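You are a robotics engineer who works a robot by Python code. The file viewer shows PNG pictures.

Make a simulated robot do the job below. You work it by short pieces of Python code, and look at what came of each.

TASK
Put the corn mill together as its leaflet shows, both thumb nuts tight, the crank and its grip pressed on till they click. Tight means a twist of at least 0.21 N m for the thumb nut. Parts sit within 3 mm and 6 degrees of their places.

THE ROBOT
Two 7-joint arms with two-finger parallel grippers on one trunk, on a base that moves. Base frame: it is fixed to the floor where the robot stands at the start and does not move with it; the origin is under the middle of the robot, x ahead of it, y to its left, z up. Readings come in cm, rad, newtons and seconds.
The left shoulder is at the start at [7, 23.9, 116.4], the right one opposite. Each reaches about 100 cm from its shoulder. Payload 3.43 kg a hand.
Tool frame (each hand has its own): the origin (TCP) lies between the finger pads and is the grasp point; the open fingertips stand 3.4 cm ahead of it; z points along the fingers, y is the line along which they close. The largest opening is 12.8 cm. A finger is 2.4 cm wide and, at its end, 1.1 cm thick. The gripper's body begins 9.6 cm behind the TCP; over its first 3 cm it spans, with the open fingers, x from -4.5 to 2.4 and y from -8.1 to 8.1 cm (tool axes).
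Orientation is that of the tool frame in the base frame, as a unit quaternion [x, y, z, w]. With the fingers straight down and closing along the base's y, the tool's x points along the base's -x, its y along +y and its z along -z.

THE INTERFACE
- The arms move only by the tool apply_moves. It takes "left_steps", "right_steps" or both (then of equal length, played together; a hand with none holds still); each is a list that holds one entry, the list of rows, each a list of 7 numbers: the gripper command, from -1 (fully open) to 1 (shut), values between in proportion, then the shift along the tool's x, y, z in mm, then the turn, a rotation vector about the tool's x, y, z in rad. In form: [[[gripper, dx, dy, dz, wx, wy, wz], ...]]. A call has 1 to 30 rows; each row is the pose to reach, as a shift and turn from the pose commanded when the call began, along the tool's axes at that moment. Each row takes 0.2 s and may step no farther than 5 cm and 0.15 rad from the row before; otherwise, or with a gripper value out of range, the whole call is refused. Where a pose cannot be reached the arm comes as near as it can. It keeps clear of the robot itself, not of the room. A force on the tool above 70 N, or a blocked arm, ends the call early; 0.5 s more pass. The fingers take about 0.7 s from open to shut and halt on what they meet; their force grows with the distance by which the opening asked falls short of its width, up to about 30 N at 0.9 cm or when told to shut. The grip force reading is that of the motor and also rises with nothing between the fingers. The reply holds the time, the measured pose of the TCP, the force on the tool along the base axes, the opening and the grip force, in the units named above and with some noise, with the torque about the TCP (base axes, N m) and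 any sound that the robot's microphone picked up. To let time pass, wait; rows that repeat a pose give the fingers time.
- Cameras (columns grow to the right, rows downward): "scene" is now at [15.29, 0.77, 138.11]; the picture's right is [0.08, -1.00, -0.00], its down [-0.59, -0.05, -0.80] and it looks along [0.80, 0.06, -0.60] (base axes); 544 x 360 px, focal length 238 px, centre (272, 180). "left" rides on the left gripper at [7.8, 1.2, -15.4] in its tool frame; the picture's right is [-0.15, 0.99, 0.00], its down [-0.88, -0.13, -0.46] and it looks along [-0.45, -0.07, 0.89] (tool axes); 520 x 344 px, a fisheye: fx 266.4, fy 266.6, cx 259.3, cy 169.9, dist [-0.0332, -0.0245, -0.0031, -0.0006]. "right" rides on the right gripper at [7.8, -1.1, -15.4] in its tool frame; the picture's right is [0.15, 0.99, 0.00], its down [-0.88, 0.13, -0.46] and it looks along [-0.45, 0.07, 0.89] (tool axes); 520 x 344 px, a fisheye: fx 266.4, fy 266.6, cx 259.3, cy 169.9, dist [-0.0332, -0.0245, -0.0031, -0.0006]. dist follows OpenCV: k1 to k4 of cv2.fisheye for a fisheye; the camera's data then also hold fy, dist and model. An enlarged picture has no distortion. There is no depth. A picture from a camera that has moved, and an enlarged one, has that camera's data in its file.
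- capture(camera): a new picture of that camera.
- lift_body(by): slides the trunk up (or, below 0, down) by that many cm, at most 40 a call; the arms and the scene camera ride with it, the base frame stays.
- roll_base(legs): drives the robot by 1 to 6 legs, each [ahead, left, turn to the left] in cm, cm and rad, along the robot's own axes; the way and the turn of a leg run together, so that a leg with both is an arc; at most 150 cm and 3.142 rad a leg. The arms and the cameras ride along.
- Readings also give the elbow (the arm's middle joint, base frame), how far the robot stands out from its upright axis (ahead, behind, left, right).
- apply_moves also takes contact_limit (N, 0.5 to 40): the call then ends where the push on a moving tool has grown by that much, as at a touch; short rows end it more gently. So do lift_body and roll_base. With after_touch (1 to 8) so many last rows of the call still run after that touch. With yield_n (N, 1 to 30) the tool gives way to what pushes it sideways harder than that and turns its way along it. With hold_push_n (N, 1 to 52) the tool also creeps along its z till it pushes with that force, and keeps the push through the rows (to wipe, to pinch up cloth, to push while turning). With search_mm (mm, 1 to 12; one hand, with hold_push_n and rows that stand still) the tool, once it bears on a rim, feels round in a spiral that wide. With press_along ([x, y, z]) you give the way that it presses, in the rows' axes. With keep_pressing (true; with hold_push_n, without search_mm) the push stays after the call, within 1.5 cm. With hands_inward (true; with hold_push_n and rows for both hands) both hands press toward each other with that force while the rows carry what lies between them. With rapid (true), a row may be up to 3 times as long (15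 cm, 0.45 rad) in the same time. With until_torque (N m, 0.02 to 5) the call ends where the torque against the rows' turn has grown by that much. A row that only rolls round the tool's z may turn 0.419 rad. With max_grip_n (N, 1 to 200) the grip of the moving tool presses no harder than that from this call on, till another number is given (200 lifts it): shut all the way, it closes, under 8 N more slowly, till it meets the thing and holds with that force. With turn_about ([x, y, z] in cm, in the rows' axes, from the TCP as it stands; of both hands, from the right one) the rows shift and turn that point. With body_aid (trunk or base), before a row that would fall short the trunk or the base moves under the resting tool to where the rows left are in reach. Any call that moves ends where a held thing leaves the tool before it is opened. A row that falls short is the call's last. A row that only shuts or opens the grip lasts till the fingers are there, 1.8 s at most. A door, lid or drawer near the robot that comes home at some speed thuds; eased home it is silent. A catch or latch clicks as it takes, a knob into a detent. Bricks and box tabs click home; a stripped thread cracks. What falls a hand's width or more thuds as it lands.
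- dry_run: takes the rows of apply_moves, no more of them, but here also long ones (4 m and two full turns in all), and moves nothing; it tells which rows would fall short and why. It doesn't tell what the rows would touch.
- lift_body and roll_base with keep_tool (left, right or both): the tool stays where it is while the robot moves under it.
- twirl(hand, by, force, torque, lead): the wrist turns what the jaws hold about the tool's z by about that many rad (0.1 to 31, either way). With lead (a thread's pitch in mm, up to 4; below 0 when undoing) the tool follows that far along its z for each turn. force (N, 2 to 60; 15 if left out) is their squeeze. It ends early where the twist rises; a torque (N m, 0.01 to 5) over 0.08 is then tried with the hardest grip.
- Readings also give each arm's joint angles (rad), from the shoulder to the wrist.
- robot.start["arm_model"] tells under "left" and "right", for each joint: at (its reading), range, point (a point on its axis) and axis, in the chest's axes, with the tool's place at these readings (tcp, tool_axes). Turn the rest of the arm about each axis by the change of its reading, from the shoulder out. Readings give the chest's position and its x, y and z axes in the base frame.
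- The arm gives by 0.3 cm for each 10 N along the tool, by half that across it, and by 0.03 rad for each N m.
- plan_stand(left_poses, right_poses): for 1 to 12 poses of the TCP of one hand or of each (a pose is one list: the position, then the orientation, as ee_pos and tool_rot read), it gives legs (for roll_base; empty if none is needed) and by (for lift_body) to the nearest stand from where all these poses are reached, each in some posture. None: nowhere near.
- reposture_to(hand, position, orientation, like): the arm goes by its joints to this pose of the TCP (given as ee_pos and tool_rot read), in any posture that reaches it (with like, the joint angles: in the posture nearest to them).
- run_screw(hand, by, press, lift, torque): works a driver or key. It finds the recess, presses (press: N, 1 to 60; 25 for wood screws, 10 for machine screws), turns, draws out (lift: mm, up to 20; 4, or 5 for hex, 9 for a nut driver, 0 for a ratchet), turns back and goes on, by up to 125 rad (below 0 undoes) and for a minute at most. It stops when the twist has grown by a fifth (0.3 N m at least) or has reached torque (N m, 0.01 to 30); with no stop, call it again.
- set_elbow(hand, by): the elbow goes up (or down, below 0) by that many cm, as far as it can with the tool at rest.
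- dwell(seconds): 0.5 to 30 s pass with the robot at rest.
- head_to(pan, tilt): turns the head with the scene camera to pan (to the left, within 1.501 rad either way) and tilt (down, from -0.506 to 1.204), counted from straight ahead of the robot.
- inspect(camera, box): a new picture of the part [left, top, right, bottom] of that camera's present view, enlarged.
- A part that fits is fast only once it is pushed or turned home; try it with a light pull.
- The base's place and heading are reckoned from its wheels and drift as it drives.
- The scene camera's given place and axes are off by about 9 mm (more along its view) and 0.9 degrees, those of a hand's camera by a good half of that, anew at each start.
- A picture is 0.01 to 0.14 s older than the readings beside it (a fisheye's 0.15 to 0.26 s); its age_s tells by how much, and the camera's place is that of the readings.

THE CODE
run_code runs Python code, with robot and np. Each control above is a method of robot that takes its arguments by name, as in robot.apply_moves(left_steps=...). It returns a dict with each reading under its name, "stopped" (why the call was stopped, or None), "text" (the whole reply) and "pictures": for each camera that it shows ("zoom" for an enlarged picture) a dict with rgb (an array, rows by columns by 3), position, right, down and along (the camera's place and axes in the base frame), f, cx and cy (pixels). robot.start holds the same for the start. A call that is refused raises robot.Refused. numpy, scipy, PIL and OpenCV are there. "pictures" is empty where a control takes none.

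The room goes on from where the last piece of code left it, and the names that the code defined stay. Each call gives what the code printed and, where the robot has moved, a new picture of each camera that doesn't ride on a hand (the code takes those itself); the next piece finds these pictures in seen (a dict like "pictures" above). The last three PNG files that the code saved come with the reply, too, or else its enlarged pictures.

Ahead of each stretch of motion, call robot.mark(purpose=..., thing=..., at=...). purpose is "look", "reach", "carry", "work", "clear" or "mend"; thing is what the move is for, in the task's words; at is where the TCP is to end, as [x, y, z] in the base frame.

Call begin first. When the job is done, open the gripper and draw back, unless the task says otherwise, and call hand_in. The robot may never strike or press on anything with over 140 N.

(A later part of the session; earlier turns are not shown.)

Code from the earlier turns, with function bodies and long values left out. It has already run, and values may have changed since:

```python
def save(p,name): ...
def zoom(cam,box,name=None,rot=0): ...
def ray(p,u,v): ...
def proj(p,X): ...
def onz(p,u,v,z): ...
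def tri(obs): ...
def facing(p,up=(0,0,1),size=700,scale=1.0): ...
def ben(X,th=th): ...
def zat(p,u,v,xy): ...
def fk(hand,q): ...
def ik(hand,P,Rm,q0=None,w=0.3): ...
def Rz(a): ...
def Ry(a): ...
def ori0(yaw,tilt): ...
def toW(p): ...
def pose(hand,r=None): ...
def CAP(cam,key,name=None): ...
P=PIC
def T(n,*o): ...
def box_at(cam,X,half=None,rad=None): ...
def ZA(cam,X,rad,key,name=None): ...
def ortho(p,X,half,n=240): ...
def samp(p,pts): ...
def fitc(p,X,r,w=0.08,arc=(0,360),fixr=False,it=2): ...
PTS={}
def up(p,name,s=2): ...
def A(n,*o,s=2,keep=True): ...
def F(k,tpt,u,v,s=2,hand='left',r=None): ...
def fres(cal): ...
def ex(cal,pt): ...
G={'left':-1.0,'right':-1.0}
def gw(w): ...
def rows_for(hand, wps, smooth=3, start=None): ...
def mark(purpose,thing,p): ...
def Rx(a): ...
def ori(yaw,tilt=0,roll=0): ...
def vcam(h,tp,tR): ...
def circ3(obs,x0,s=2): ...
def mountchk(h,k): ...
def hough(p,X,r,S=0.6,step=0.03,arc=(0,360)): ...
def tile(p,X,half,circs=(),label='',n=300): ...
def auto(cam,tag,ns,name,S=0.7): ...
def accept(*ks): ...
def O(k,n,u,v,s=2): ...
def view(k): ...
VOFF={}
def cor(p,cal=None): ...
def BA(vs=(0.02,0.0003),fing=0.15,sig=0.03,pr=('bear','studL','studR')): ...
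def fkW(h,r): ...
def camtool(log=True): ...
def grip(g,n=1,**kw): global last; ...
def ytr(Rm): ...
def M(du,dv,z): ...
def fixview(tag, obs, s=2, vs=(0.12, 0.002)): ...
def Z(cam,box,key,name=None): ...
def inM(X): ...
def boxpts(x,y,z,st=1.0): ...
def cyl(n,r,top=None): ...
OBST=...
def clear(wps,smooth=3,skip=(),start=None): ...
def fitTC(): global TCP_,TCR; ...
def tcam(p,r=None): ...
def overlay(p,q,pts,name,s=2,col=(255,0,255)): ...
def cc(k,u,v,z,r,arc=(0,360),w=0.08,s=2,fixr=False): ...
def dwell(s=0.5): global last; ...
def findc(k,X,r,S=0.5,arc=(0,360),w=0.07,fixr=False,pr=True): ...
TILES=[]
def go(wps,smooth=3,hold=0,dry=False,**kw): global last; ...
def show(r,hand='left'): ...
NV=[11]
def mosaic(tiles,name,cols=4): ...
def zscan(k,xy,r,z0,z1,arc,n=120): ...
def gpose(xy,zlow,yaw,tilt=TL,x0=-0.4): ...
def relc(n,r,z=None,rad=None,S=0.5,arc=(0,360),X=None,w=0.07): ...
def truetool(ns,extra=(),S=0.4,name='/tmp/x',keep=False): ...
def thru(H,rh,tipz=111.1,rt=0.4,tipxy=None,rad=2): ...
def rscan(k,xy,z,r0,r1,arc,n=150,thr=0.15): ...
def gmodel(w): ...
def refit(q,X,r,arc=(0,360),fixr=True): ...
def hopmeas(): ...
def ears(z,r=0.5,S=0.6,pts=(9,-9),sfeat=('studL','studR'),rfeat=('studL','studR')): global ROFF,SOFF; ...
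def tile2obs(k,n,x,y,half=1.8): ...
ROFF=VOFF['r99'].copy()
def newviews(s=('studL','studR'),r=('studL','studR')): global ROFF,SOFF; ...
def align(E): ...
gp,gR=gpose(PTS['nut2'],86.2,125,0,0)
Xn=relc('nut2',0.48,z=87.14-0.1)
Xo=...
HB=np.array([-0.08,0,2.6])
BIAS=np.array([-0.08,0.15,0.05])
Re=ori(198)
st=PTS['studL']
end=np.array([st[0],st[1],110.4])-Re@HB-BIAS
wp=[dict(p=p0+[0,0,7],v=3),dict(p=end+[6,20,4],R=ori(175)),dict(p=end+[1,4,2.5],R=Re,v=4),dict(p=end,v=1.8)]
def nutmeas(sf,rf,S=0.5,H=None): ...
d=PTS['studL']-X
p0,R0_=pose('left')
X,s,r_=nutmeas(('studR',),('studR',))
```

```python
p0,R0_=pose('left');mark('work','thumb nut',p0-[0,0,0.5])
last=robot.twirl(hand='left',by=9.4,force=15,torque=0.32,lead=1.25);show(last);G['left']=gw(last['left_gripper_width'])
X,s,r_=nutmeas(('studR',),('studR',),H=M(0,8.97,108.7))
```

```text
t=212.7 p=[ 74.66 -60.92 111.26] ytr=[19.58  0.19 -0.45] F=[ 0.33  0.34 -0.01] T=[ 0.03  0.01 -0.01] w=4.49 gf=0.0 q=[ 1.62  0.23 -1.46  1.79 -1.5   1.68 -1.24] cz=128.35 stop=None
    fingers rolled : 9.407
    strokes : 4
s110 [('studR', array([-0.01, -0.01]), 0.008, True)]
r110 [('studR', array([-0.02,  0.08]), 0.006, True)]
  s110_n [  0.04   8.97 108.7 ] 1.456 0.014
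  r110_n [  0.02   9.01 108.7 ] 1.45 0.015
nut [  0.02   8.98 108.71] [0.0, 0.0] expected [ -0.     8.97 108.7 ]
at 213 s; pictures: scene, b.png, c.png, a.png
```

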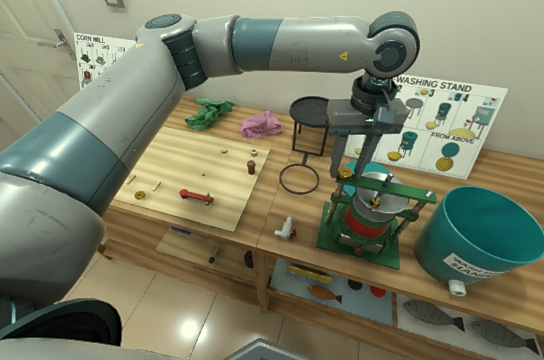

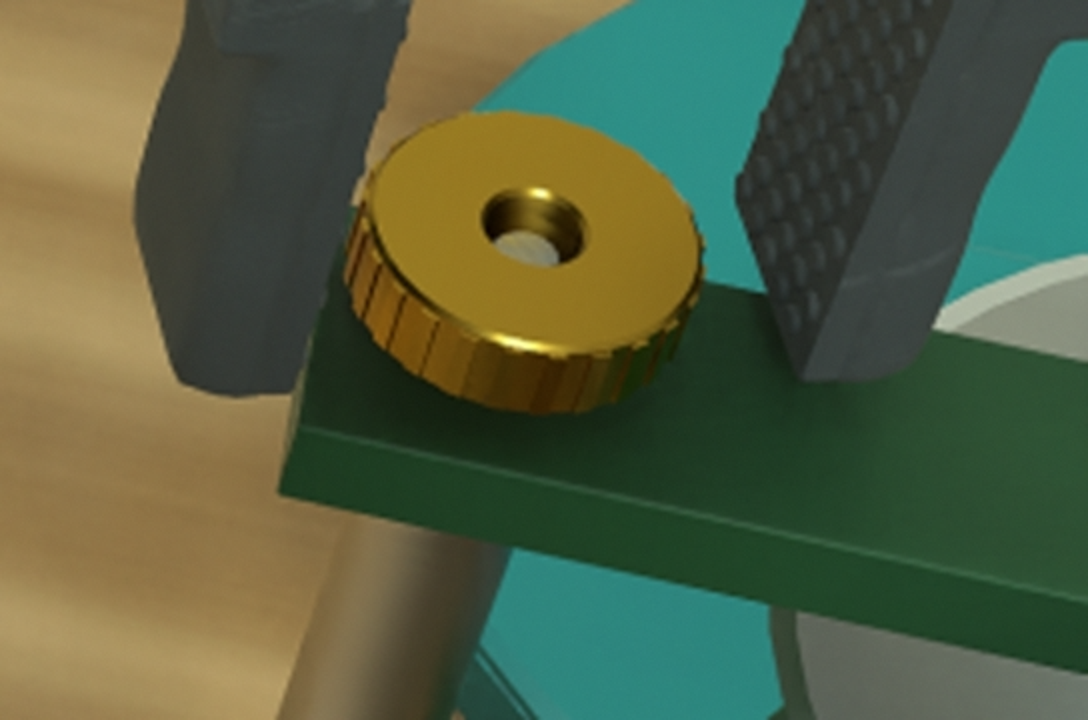

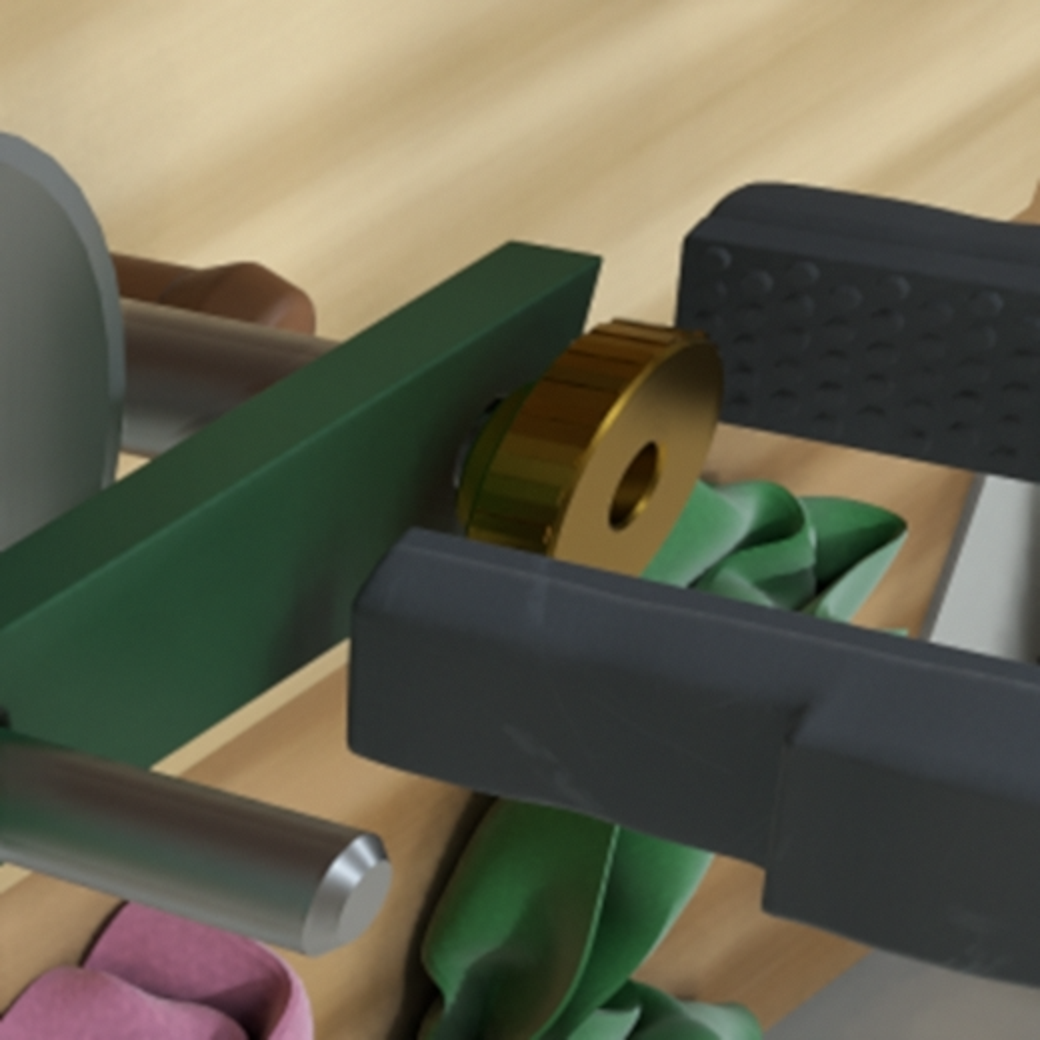

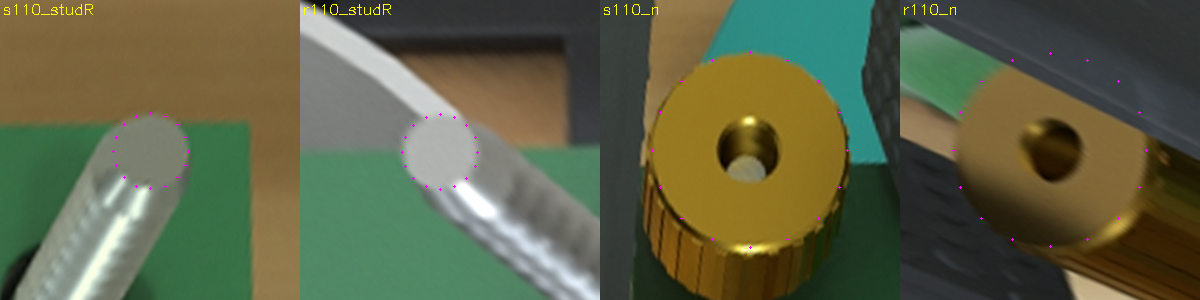

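```python
last=robot.twirl(hand='left',by=31,force=15,torque=0.32,lead=1.25);show(last);G['left']=gw(last['left_gripper_width'])
print(last['text'])
X,s,r_=nutmeas(('studR',),('studR',),H=M(0,8.97,108.4))
```

```text
t=249.1 p=[ 74.71 -60.85 111.12] ytr=[49.49  0.59 -0.16] F=[-0.18  0.15 -0.13] T=[-0.01 -0.02  0.03] w=4.51 gf=0.0 q=[ 1.58  0.22 -1.4   1.79 -1.54  1.74 -0.71] cz=128.35 stop=the twist at the wrist rose to the torque asked for
    fingers rolled : 9.896
    strokes : 6
time_s: 249.1
left_ee_pos: [93.42, -23.61, 111.12]
left_tool_rot: [-0.605, 0.796, 0.002, 0.005]
left_contact_force: [-0.8, -1.1, 0.3]
left_mean force: [-0.23, 0.06, -0.13]
left_torque: [0.0, -0.02, 0.03]
left_gripper_width: 4.51
left_gripper_force: 0.0
left_joint angles: [1.576, 0.22, -1.401, 1.787, -1.539, 1.742, -0.709]
left_elbow: [75.85, 5.24, 129.26]
right_ee_pos: [99.61, -63.77, 114.99]
right_tool_rot: [-0.026, 0.956, 0.293, -0.007]
right_contact_force: [0.2, -0.2, 0.7]
right_mean force: [-0.05, 0.19, -0.07]
right_torque: [0.05, 0.03, 0.01]
right_gripper_width: 12.82
right_gripper_force: 0.1
right_joint angles: [1.408, 1.672, -1.23, 2.152, -1.073, 1.255, -2.307]
right_elbow: [77.33, -101.53, 129.53]
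trunk travel left (down, up): [-76.5, 17.5]
robot x, y, heading: [43.87, -43.32, 0.436]
stands out: [59.8, 29.9, 36.0, 74.3]
chest position: [44.23, -43.34, 128.35]
chest axes: [[0.9067, 0.4218, -0.0032], [-0.4218, 0.9067, 0.002], [0.0037, -0.0005, 1.0]]
head pan, tilt: [0.3, 0.852]
fingers rolled: 9.896
strokes: 6
stopped: the twist at the wrist rose to the torque asked for
s111 [('studR', array([0.  , 0.01]), 0.008, True)]
r111 [('studR', array([ 0.02, -0.01]), 0.005, True)]
  s111_n [  0.1   8.9 108.4] 1.452 0.02
  r111_n [  0.16   9.28 108.4 ] 1.464 0.014
nut [ -0.02   8.92 108.54] [0.01, 0.01] expected [ -0.     8.97 108.4 ]
at 249 s; pictures: scene, b.png, c.png, a.png
```

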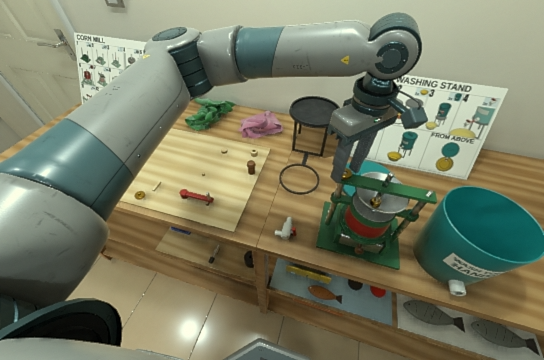

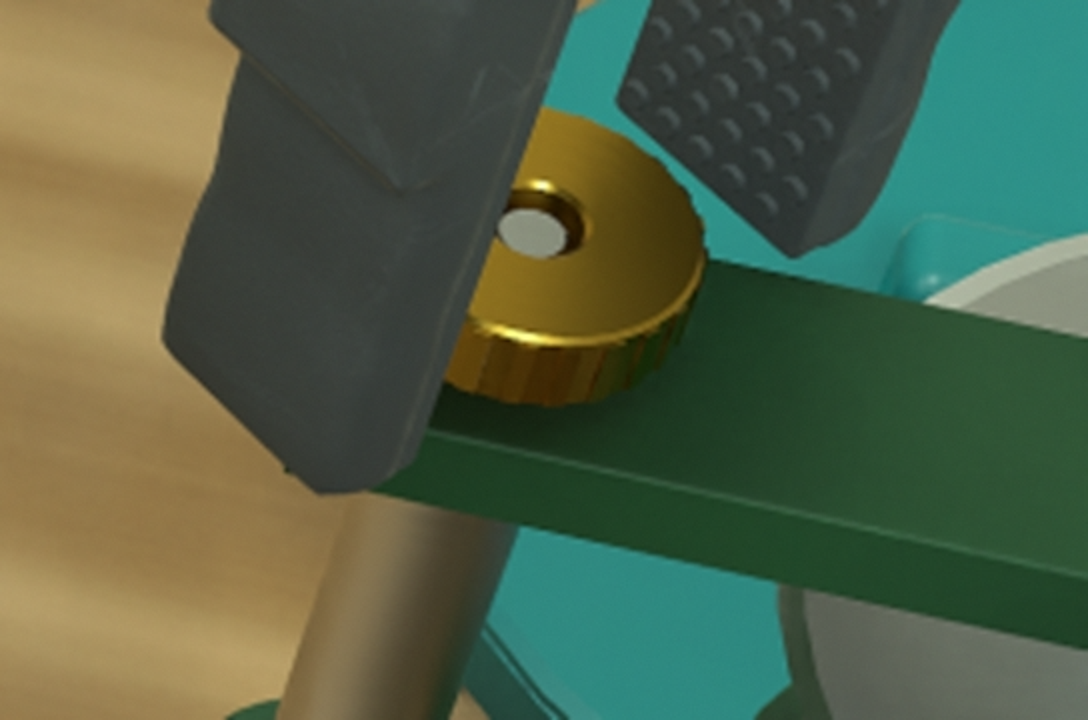

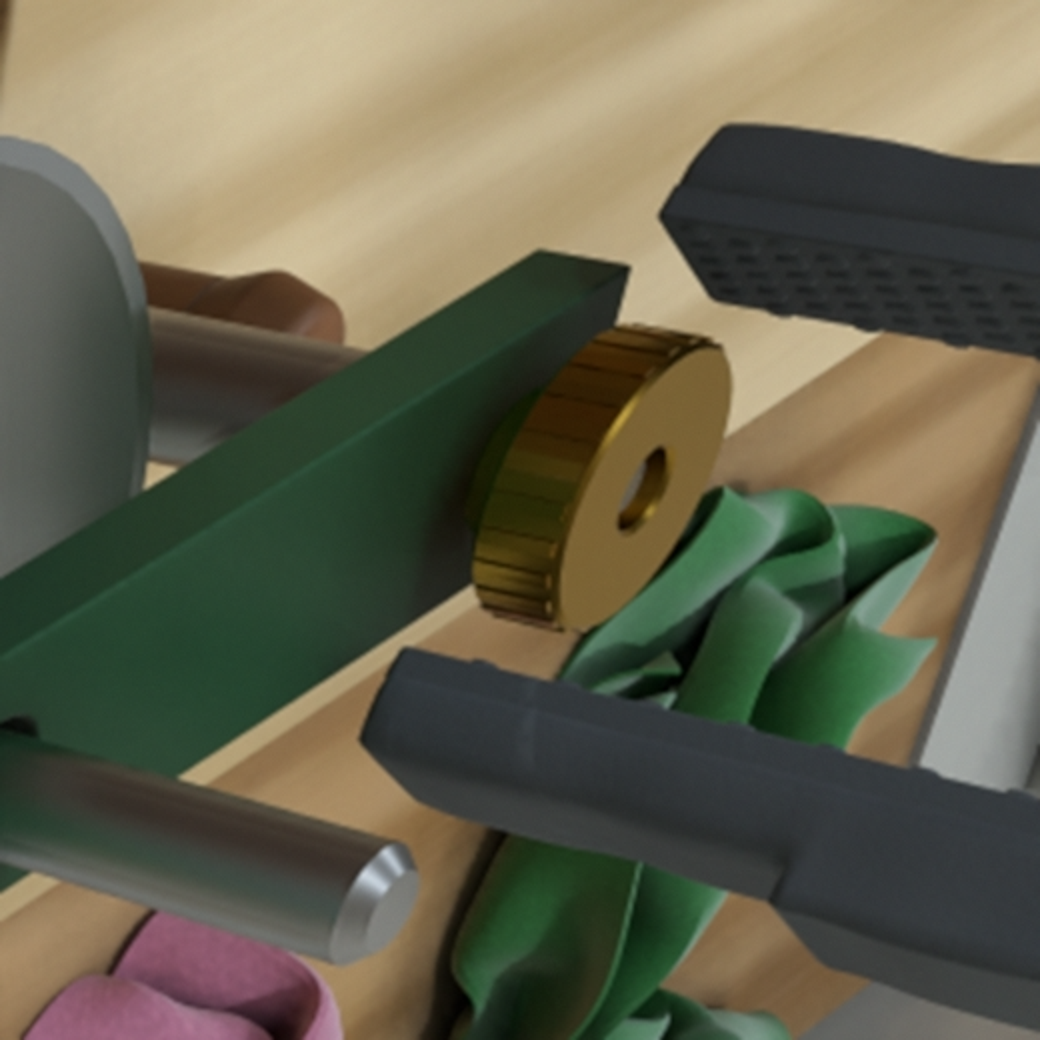

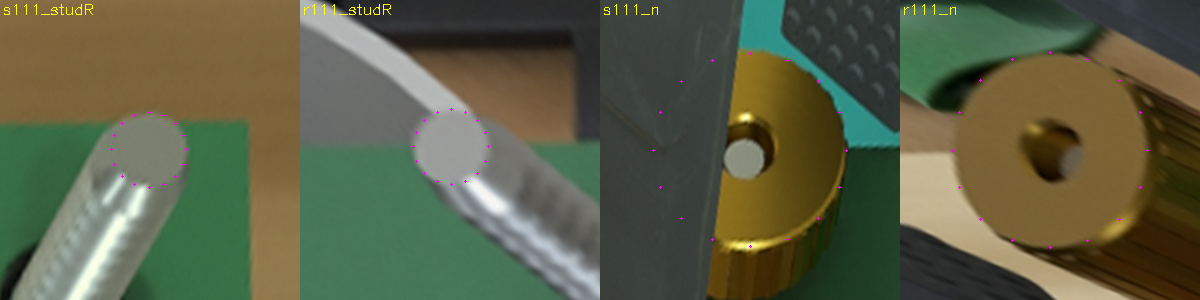

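```python
OBST['nutL']=cyl('studL',1.55,108.55);OBST['stick1']=(70.0,-4.4,0.7,86.4)
gp,gR=gpose(PTS['nut1'],86.2,115,0,0)
p0,R0_=pose('left')
wp=[dict(p=p0+[0,0.5,4.5],v=2.5),dict(p=p0+[-2,20,4],R=ori(75),g=gw(4.6)),dict(p=gp+[0,-4,12],R=gR),dict(p=gp+[0,0,3.5],v=3.5)]
assert clear(wp,skip=('nutL',))>0.5
mark('reach','thumb nut',gp);go(wp,hold=2)
TILES.clear();p0,R0_=pose('left');Xn=relc('nut1',1.45,z=87.14-0.1);mosaic(TILES,'a.png')
w=last['left_gripper_width']/2
p=ZA('right',p0-[0,0,5],5,'r113_f');VOFF['r113']=ROFF;overlay(p,cor(p),[p0+R0_@np.array([a,b,3.4]) for a in (1.2,-1.2) for b in (w,-w)]+[PTS['nut1']],'c.png')
up(ZA('scene',M(0,0,102),13,'s113_d'),'b.png')
```

```text
clearance {'postL': 2.0, 'studL': 1.7, 'nut1': 2.7, 'stick1': 3.8, 'stick2': 4.1, 'hopM': 2.8}
t=254.4 p=[65.89 -2.02 92.95] ytr=[115.25  -0.29   0.14] F=[0.36 0.06 0.  ] T=[0.02 0.01 0.02] w=4.51 gf=0.0 q=[ 1.26  1.48 -1.56  1.9  -1.7   1.29 -0.7 ] cz=128.43 stop=None
  l112_nut1 [66.22 -2.02 87.04] d [-0.07  0.01] r 1.447 0.002
at 254 s; pictures: scene, a.png, c.png, b.png
```

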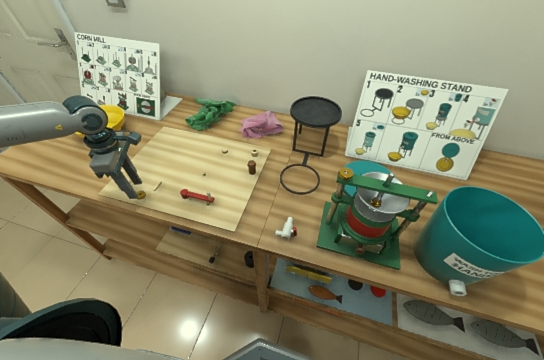

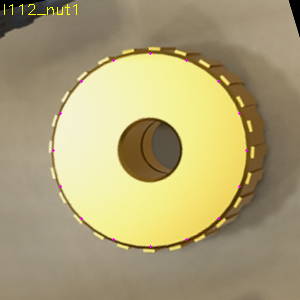

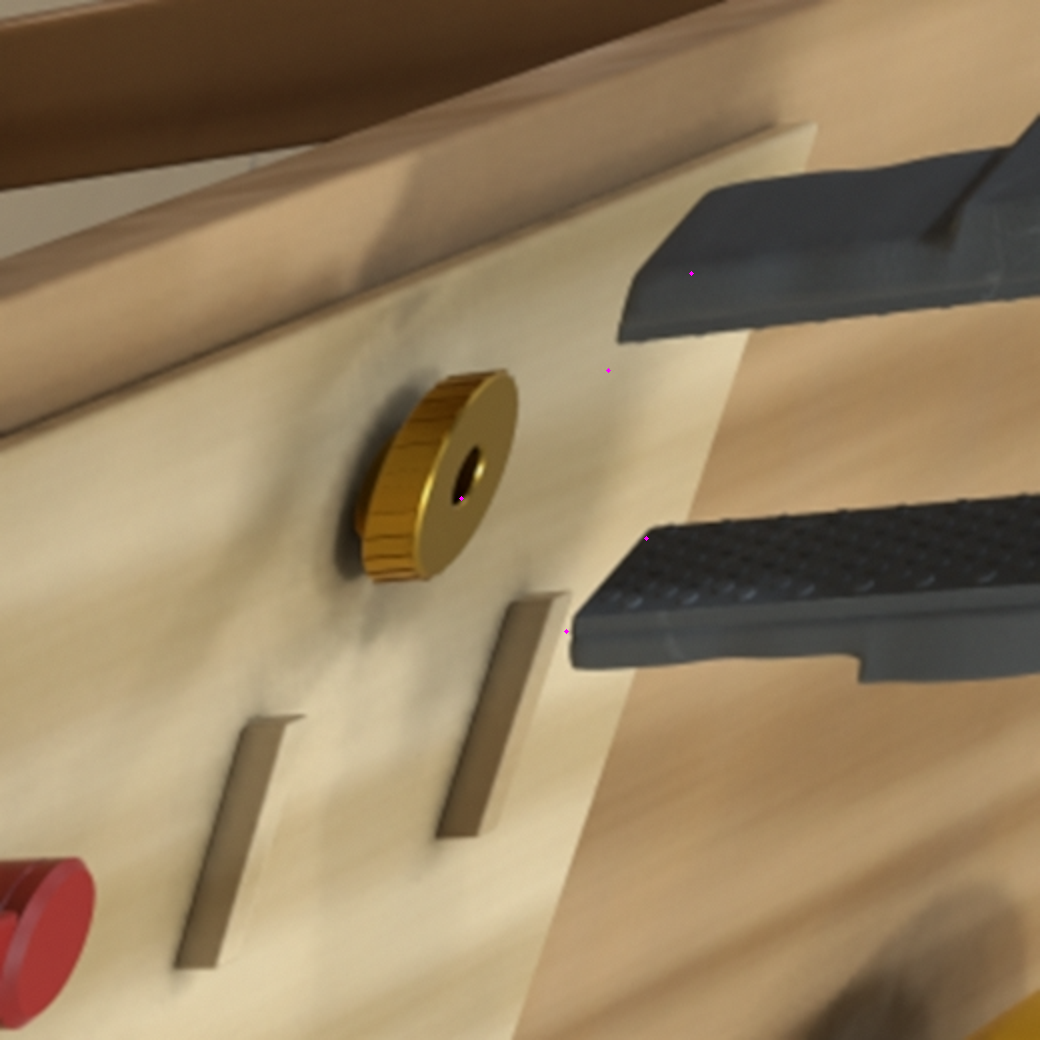

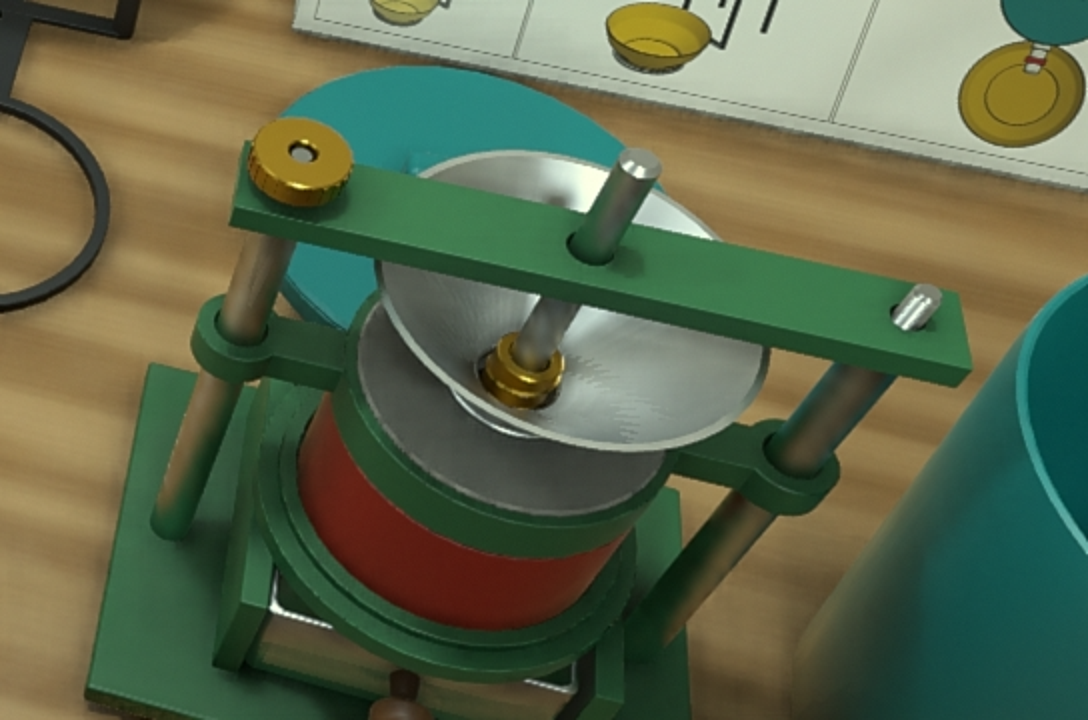

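```python
s,r_,l=newviews(s=('studR',),r=('studR',))
go([dict(p=[Xn[0],Xn[1],91.3],R=gR,v=1.8),dict(p=[Xn[0],Xn[1],89.62],v=1.8)],smooth=2,hold=1)
TILES.clear();p0,R0_=pose('left');Xo=relc('nut1',1.45,z=87.14-0.05);HB=R0_.T@(Xo-p0);print(HB)
assert abs(HB[0])<0.13
grip(1,n=2);assert 2.6<last['left_gripper_width']<3.2
p0,R0_=pose('left');Xo=relc('nut1',1.45,z=87.14-0.05);HB=R0_.T@(Xo-p0);print(HB)
del OBST['nut1'];Re=ori(198);st=PTS['studR'];end=np.array([st[0],st[1],110.5])-Re@HB-BIAS
wp=[dict(p=p0+[0,0,7],v=3),dict(p=end+[-4,38,4.5],R=ori(165)),dict(p=end+[0,3,6],R=Re),dict(p=end,v=2.2)]
assert clear(wp)>0.8;go(wp,dry=True)
mark('carry','thumb nut',end-[0,0,1.5]);go(wp,hold=2)
X,s,r_=nutmeas(('tip',),('studR',))
```

```text
s113 [('studR', array([ 0.02, -0.  ]), 0.008, True)]
r113 [('studR', array([-0.14, -0.01]), 0.005, True)]
t=255.7 p=[66.2  -2.03 89.83] ytr=[115.25   0.36   0.01] F=[ 0.42  0.91 -0.4 ] T=[0.   0.   0.01] w=4.51 gf=0.0 q=[ 1.21  1.45 -1.58  1.86 -1.73  1.23 -0.69] cz=128.43 stop=None
  l114_nut1 [66.11 -1.87 87.09] d [-0.18  0.16] r 1.448 0.002
[-0.16  0.01  2.74]
Traceback (most recent call last):
  File "code100", line 4, in <module>
    assert abs(HB[0])<0.13
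           ^^^^^^^^^^^^^^^
AssertionError
at 256 s; pictures: scene, 948_zoom.png, 950_zoom.png, 953_zoom.png
```

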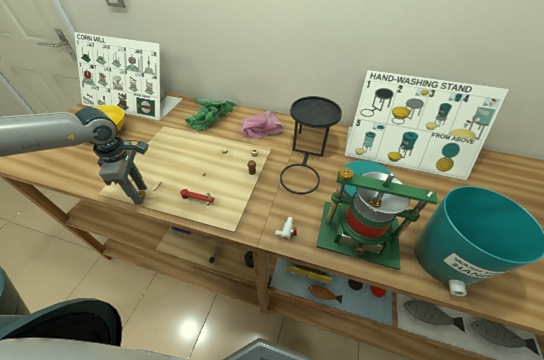

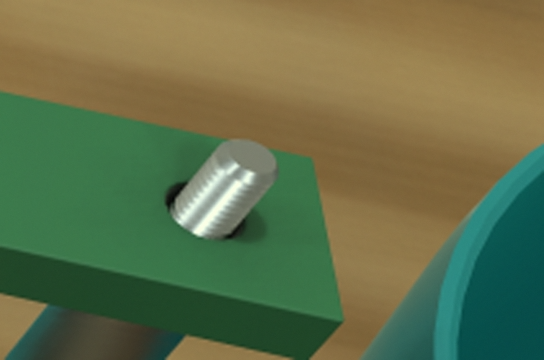

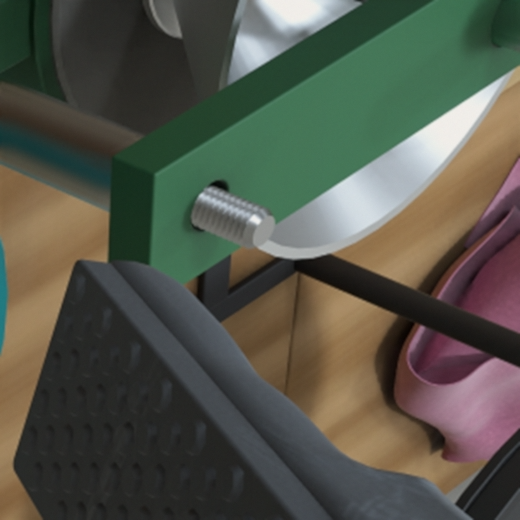

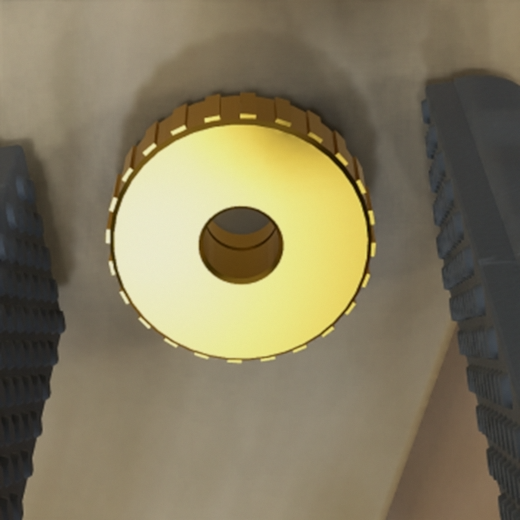

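```python
last=robot.apply_moves(left_steps=[[[G['left'],-1.5,0,1.2,0,0,0],[gw(3.8),-1.5,0,1.2,0,0,0],[1,-1.5,0,1.2,0,0,0],[1,-1.5,0,1.2,0,0,0]]]);G['left']=1;show(last)
assert 2.6<last['left_gripper_width']<3.2
p0,R0_=pose('left');Xo=relc('nut1',1.45,z=87.14-0.05);HB=R0_.T@(Xo-p0);print(HB)
del OBST['nut1'];Re=Rz(np.radians(198-115.25))@R0_;st=PTS['studR'];end=np.array([st[0],st[1],110.5])-Re@HB-BIAS
wp=[dict(p=p0+[0,0,7],v=3),dict(p=end+[-4,38,4.5],R=ori(165)),dict(p=end+[0,3,6],R=Re),dict(p=end,v=2.2)]
assert clear(wp)>0.8;go(wp,dry=True)
mark('carry','thumb nut',end-[0,0,1.5]);go(wp,hold=2)
X,s,r_=nutmeas(('tip',),('studR',))
```

```text
t=257.0 p=[66.18 -1.96 89.58] ytr=[114.78   0.22   0.08] F=[-0.25  0.39  0.94] T=[0.   0.03 0.02] w=2.84 gf=29.7 q=[ 1.2   1.45 -1.59  1.85 -1.73  1.22 -0.7 ] cz=128.43 stop=None
  l115_nut1 [66.17 -1.93 87.09] d [-0.12  0.09] r 1.443 0.002
[-0.02 -0.01  2.49]
clearance {'postR': 3.5, 'shaftM': 3.7, 'studR': 1.5, 'stick1': 1.9, 'stick2': 3.4, 'hopM': 4.6}
rows 27 every row is in reach
t=263.6 p=[ 75.19 -78.81 112.86] ytr=[-162.27    0.21   -0.08] F=[ 0.11 -0.25 -0.63] T=[ 0.04  0.03 -0.03] w=2.84 gf=29.7 q=[ 1.74 -0.19 -1.55  1.3  -1.41  1.6   1.8 ] cz=128.29 stop=None
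s116 [('tip', array([0.01, 0.01]), 0.007, True)]
r116 [('studR', array([-0.09,  0.03]), 0.024, False)]
  s116_n [  0.22  -9.02 110.42] 1.475 0.02
  r116_n [  0.57  -8.84 110.42] 1.46 0.016
nut [  0.32  -9.05 110.47] [0.11, 0.11] expected [  0.3   -8.94 110.42]
at 264 s; pictures: scene, b.png, c.png, a.png
```

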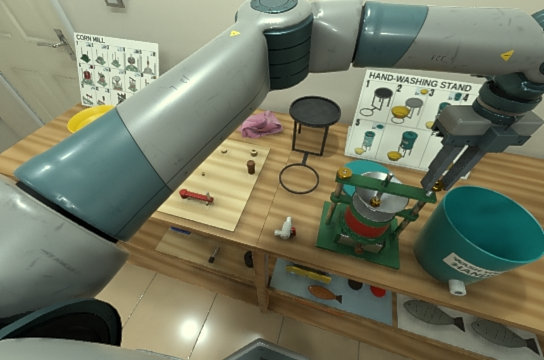

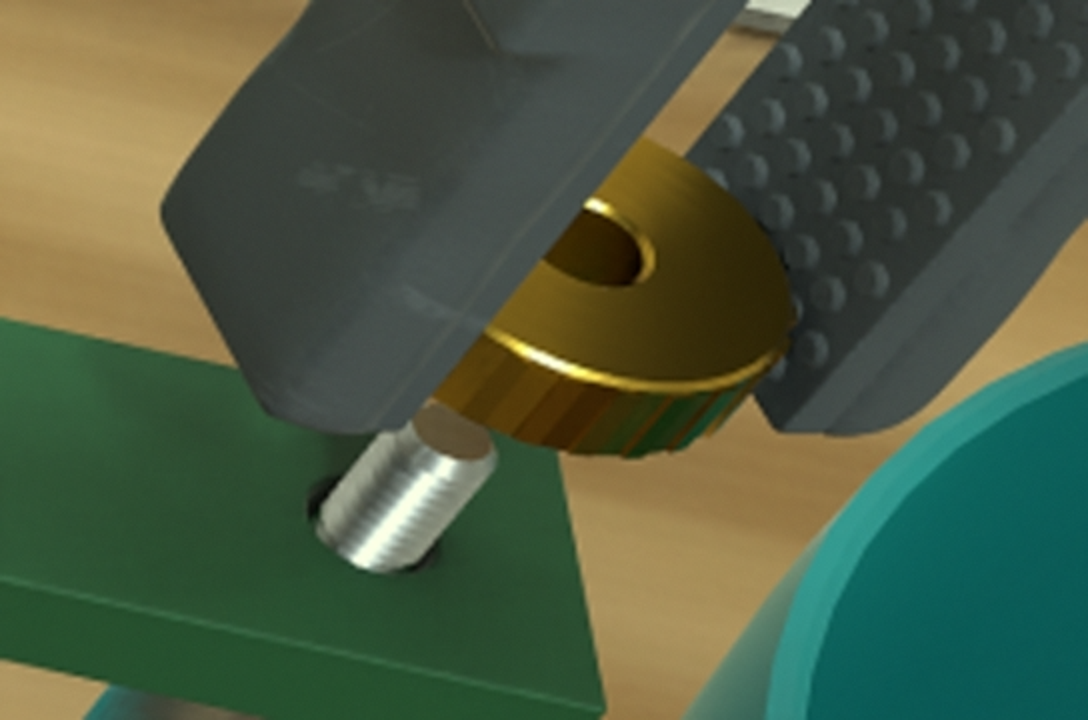

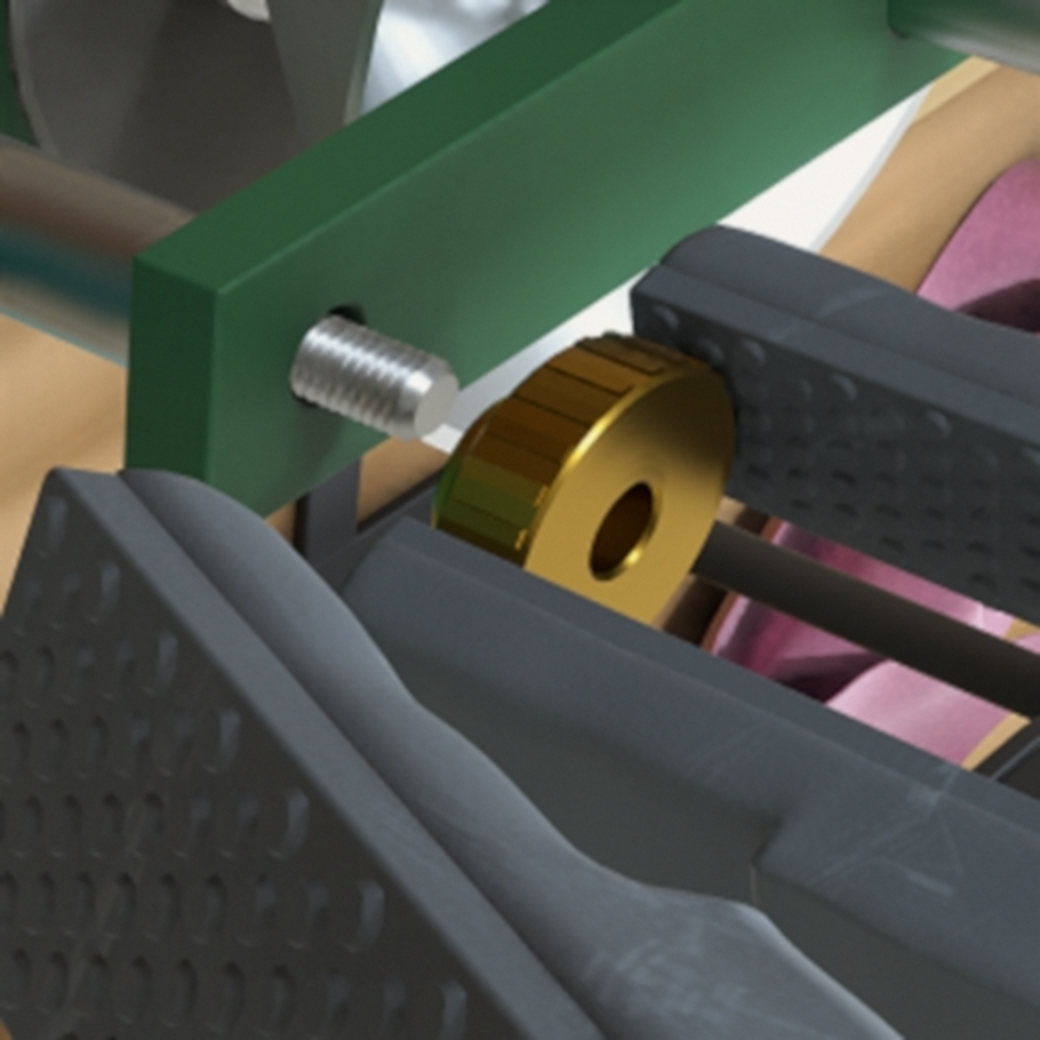

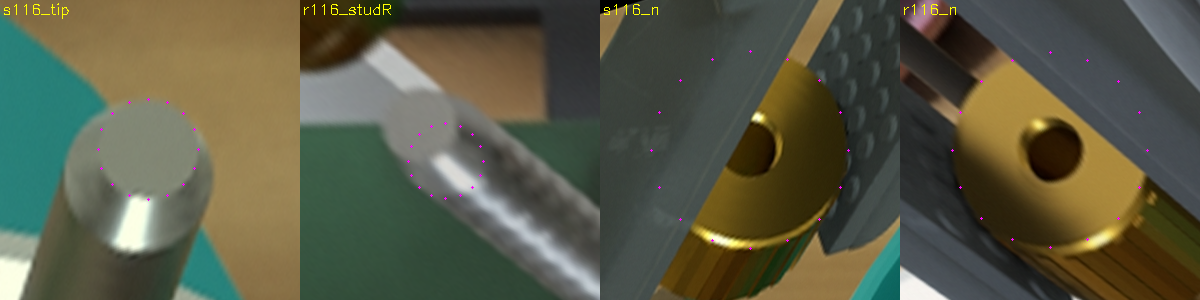

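```python
def anchor(k,X,u,v,s=2):
    # shift the view sideways so that X falls on this pixel
    tag=view(k);q=cor(P[k]);o,d=ray(q,(u+.5)/s-.5,(v+.5)/s-.5);w=np.array(X)-o;e=w-d*(w@d)
    A_=np.stack([P[k]['right'],P[k]['down'],P[k]['along']],1);VOFF[tag]=VOFF.get(tag,np.zeros(6))+np.r_[A_.T@e,0,0,0];print('anchor',k,e)
anchor(r_+'n',PTS['studR'],436,410);anchor(s+'n',PTS['studR'],453,431);ROFF=VOFF[r_[:-1]].copy()
X,e=tri([findc(k+'n',X,1.45,S=0.5,fixr=True) for k in (s,r_)]);print(inM(X),e)
X2=A('n',(s+'n',594,241),(r_+'n',625,530),keep=False);print(inM(X2))
assert max(e)<0.04 and np.linalg.norm(X-X2)<0.1
d=PTS['studR']-(X+X2)/2;d[2]=0;p0,R0_=pose('left')
go([dict(p=p0+d+[0,0,-0.35],n=1.5),dict(p=p0+d+[0,0,-1.95],v=0.15)],smooth=1,contact_limit=3)
X,s,r_=nutmeas(('tip',),('tip',))
```

```text
anchor r116_n [-0.09 -0.03 -0.15]
anchor s116_n [ 0.    0.03 -0.01]
  s116_n [  0.15  -8.96 110.47] 1.45 0.027
  r116_n [  0.22  -9.2  110.47] 1.45 0.013
[  0.33  -9.05 110.35] [0.04, 0.04]
n [ 75.11 -78.78 110.38] [0.0, 0.0]
[  0.33  -9.06 110.38]
Traceback (most recent call last):
  File "code102", line 8, in <module>
    assert max(e)<0.04 and np.linalg.norm(X-X2)<0.1
           ^^^^^^^^^^^^^^^^^^^^^^^^^^^^^^^^^^^^^^^^
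AssertionError
at 264 s; pictures: none, as the robot has not moved
```

```python
d=PTS['studR']-(X+X2)/2;d[2]=0;p0,R0_=pose('left')
go([dict(p=p0+d+[0,0,-0.3],n=2),dict(p=p0+d+[0,0,-1.9],v=0.15)],smooth=1,contact_limit=3)
X,s,r_=nutmeas(('tip',),('tip',))
```

```text
t=265.7 p=[ 74.95 -78.72 112.21] ytr=[-162.27    0.28   -0.23] F=[ 0.42  0.91 -0.2 ] T=[ 0.01 -0.03 -0.03] w=2.84 gf=29.7 q=[ 1.73 -0.19 -1.56  1.32 -1.42  1.59  1.82] cz=128.28 stop=stopped in row 8 (left hand): the force on the tool changed by as much as was asked; the commanded pose now lies on the row's line, as far along as the tool got
    stopped in row 8 (left hand) : the force on the tool changed by as much as was asked; the commanded pose now lies on the row's line, as far along as the tool got
s117 [('tip', array([ 0.01, -0.01]), 0.007, True)]
r117 [('tip', array([-0.05, -0.14]), 0.008, True)]
  s117_n [ -0.18  -8.86 109.77] 1.46 0.023
  r117_n [ -0.07  -8.86 109.77] 1.446 0.014
nut [ -0.12  -8.89 109.76] [0.04, 0.04] expected [  0.05  -8.84 109.77]
at 266 s; pictures: scene, b.png, c.png, a.png
```

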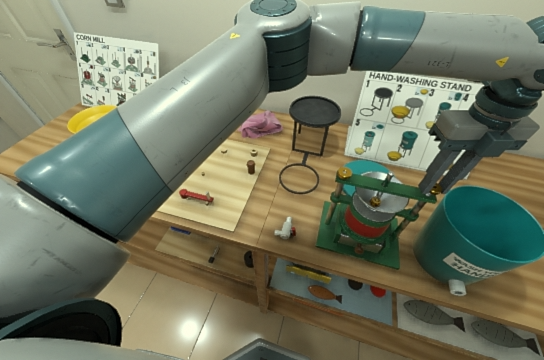

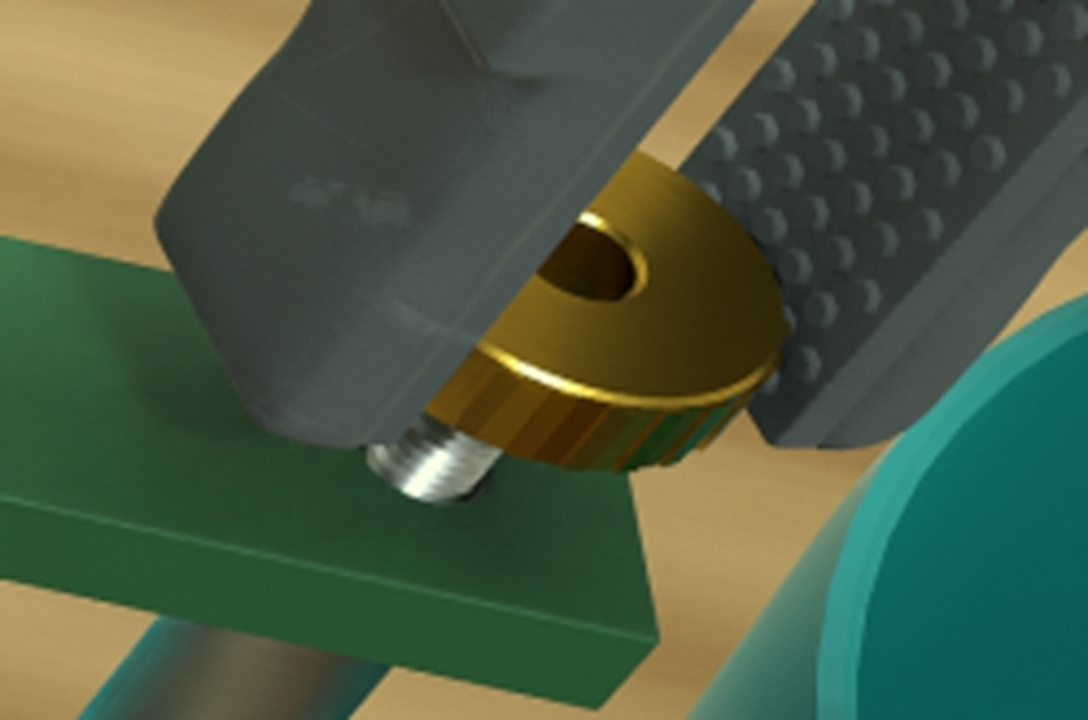

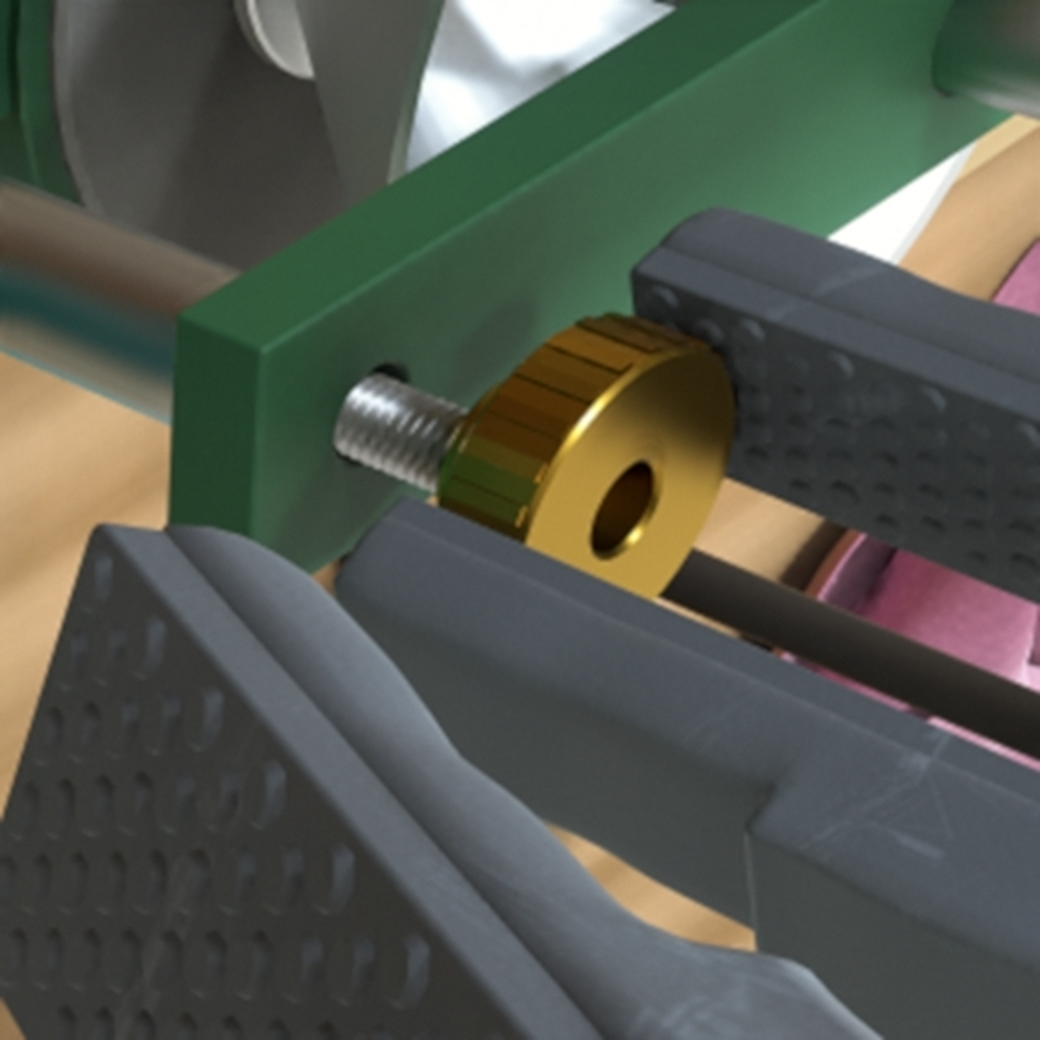

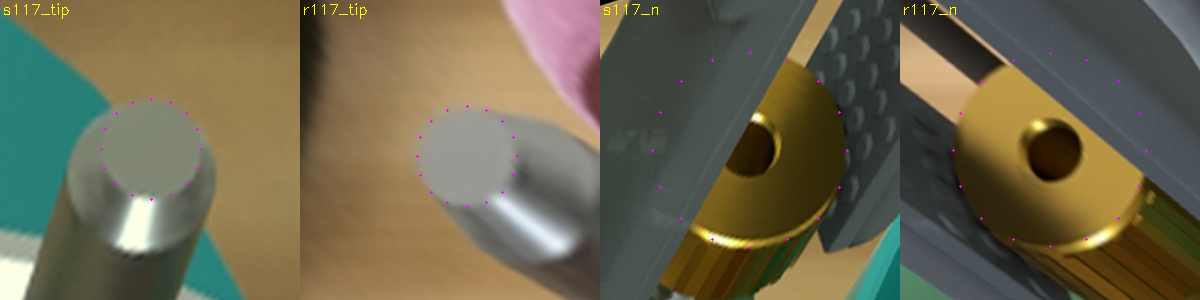

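```python
PTS['brC']=A('corner',('s116_n',605,712),('r116_n',218,292),keep=False);print(inM(PTS['brC']))
anchor(s+'n',PTS['brC'],659,638);anchor(r_+'n',PTS['brC'],261,349)
X2=A('n',(s+'n',587,256),(r_+'n',627,509),keep=False);print(inM(X2))
d=PTS['studR']-X2;d[2]=0;d*=0.85;p0,R0_=pose('left');assert np.linalg.norm(d)<0.25
go([dict(p=p0+d+[0,0,0.12],n=1),dict(p=p0+d+[0,0,-1.25],v=0.15)],smooth=1,contact_limit=3)
X,s,r_=nutmeas(('tip',),('tip',))
```

```text
corner [ 73.26 -80.23 107.11] [0.0, 0.0]
[ -1.53 -10.49 107.11]
anchor s117_n [-0.03  0.02 -0.04]
anchor r117_n [-0.03  0.01 -0.01]
n [ 74.63 -78.59 109.76] [0.03, 0.03]
[ -0.15  -8.87 109.76]
t=268.5 p=[ 74.92 -78.83 111.49] ytr=[-162.27    0.21   -0.08] F=[ 0.99 -0.24  0.6 ] T=[-0.05 -0.01  0.03] w=2.84 gf=29.9 q=[ 1.72 -0.19 -1.57  1.32 -1.42  1.58  1.82] cz=128.28 stop=stopped in row 11 (left hand): the force on the tool changed by as much as was asked; the commanded pose now lies on the row's line, as far along as the tool got
    stopped in row 11 (left hand) : the force on the tool changed by as much as was asked; the commanded pose now lies on the row's line, as far along as the tool got
s118 [('tip', array([-0.  ,  0.01]), 0.007, True)]
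r118 [('tip', array([0.02, 0.08]), 0.011, True)]
  s118_n [ -0.23  -8.9  109.05] 1.462 0.021
  r118_n [ -0.14  -9.17 109.05] 1.446 0.018
nut [ -0.03  -9.   108.91] [0.04, 0.04] expected [  0.02  -8.96 109.05]
at 269 s; pictures: scene, b.png, c.png, a.png
```

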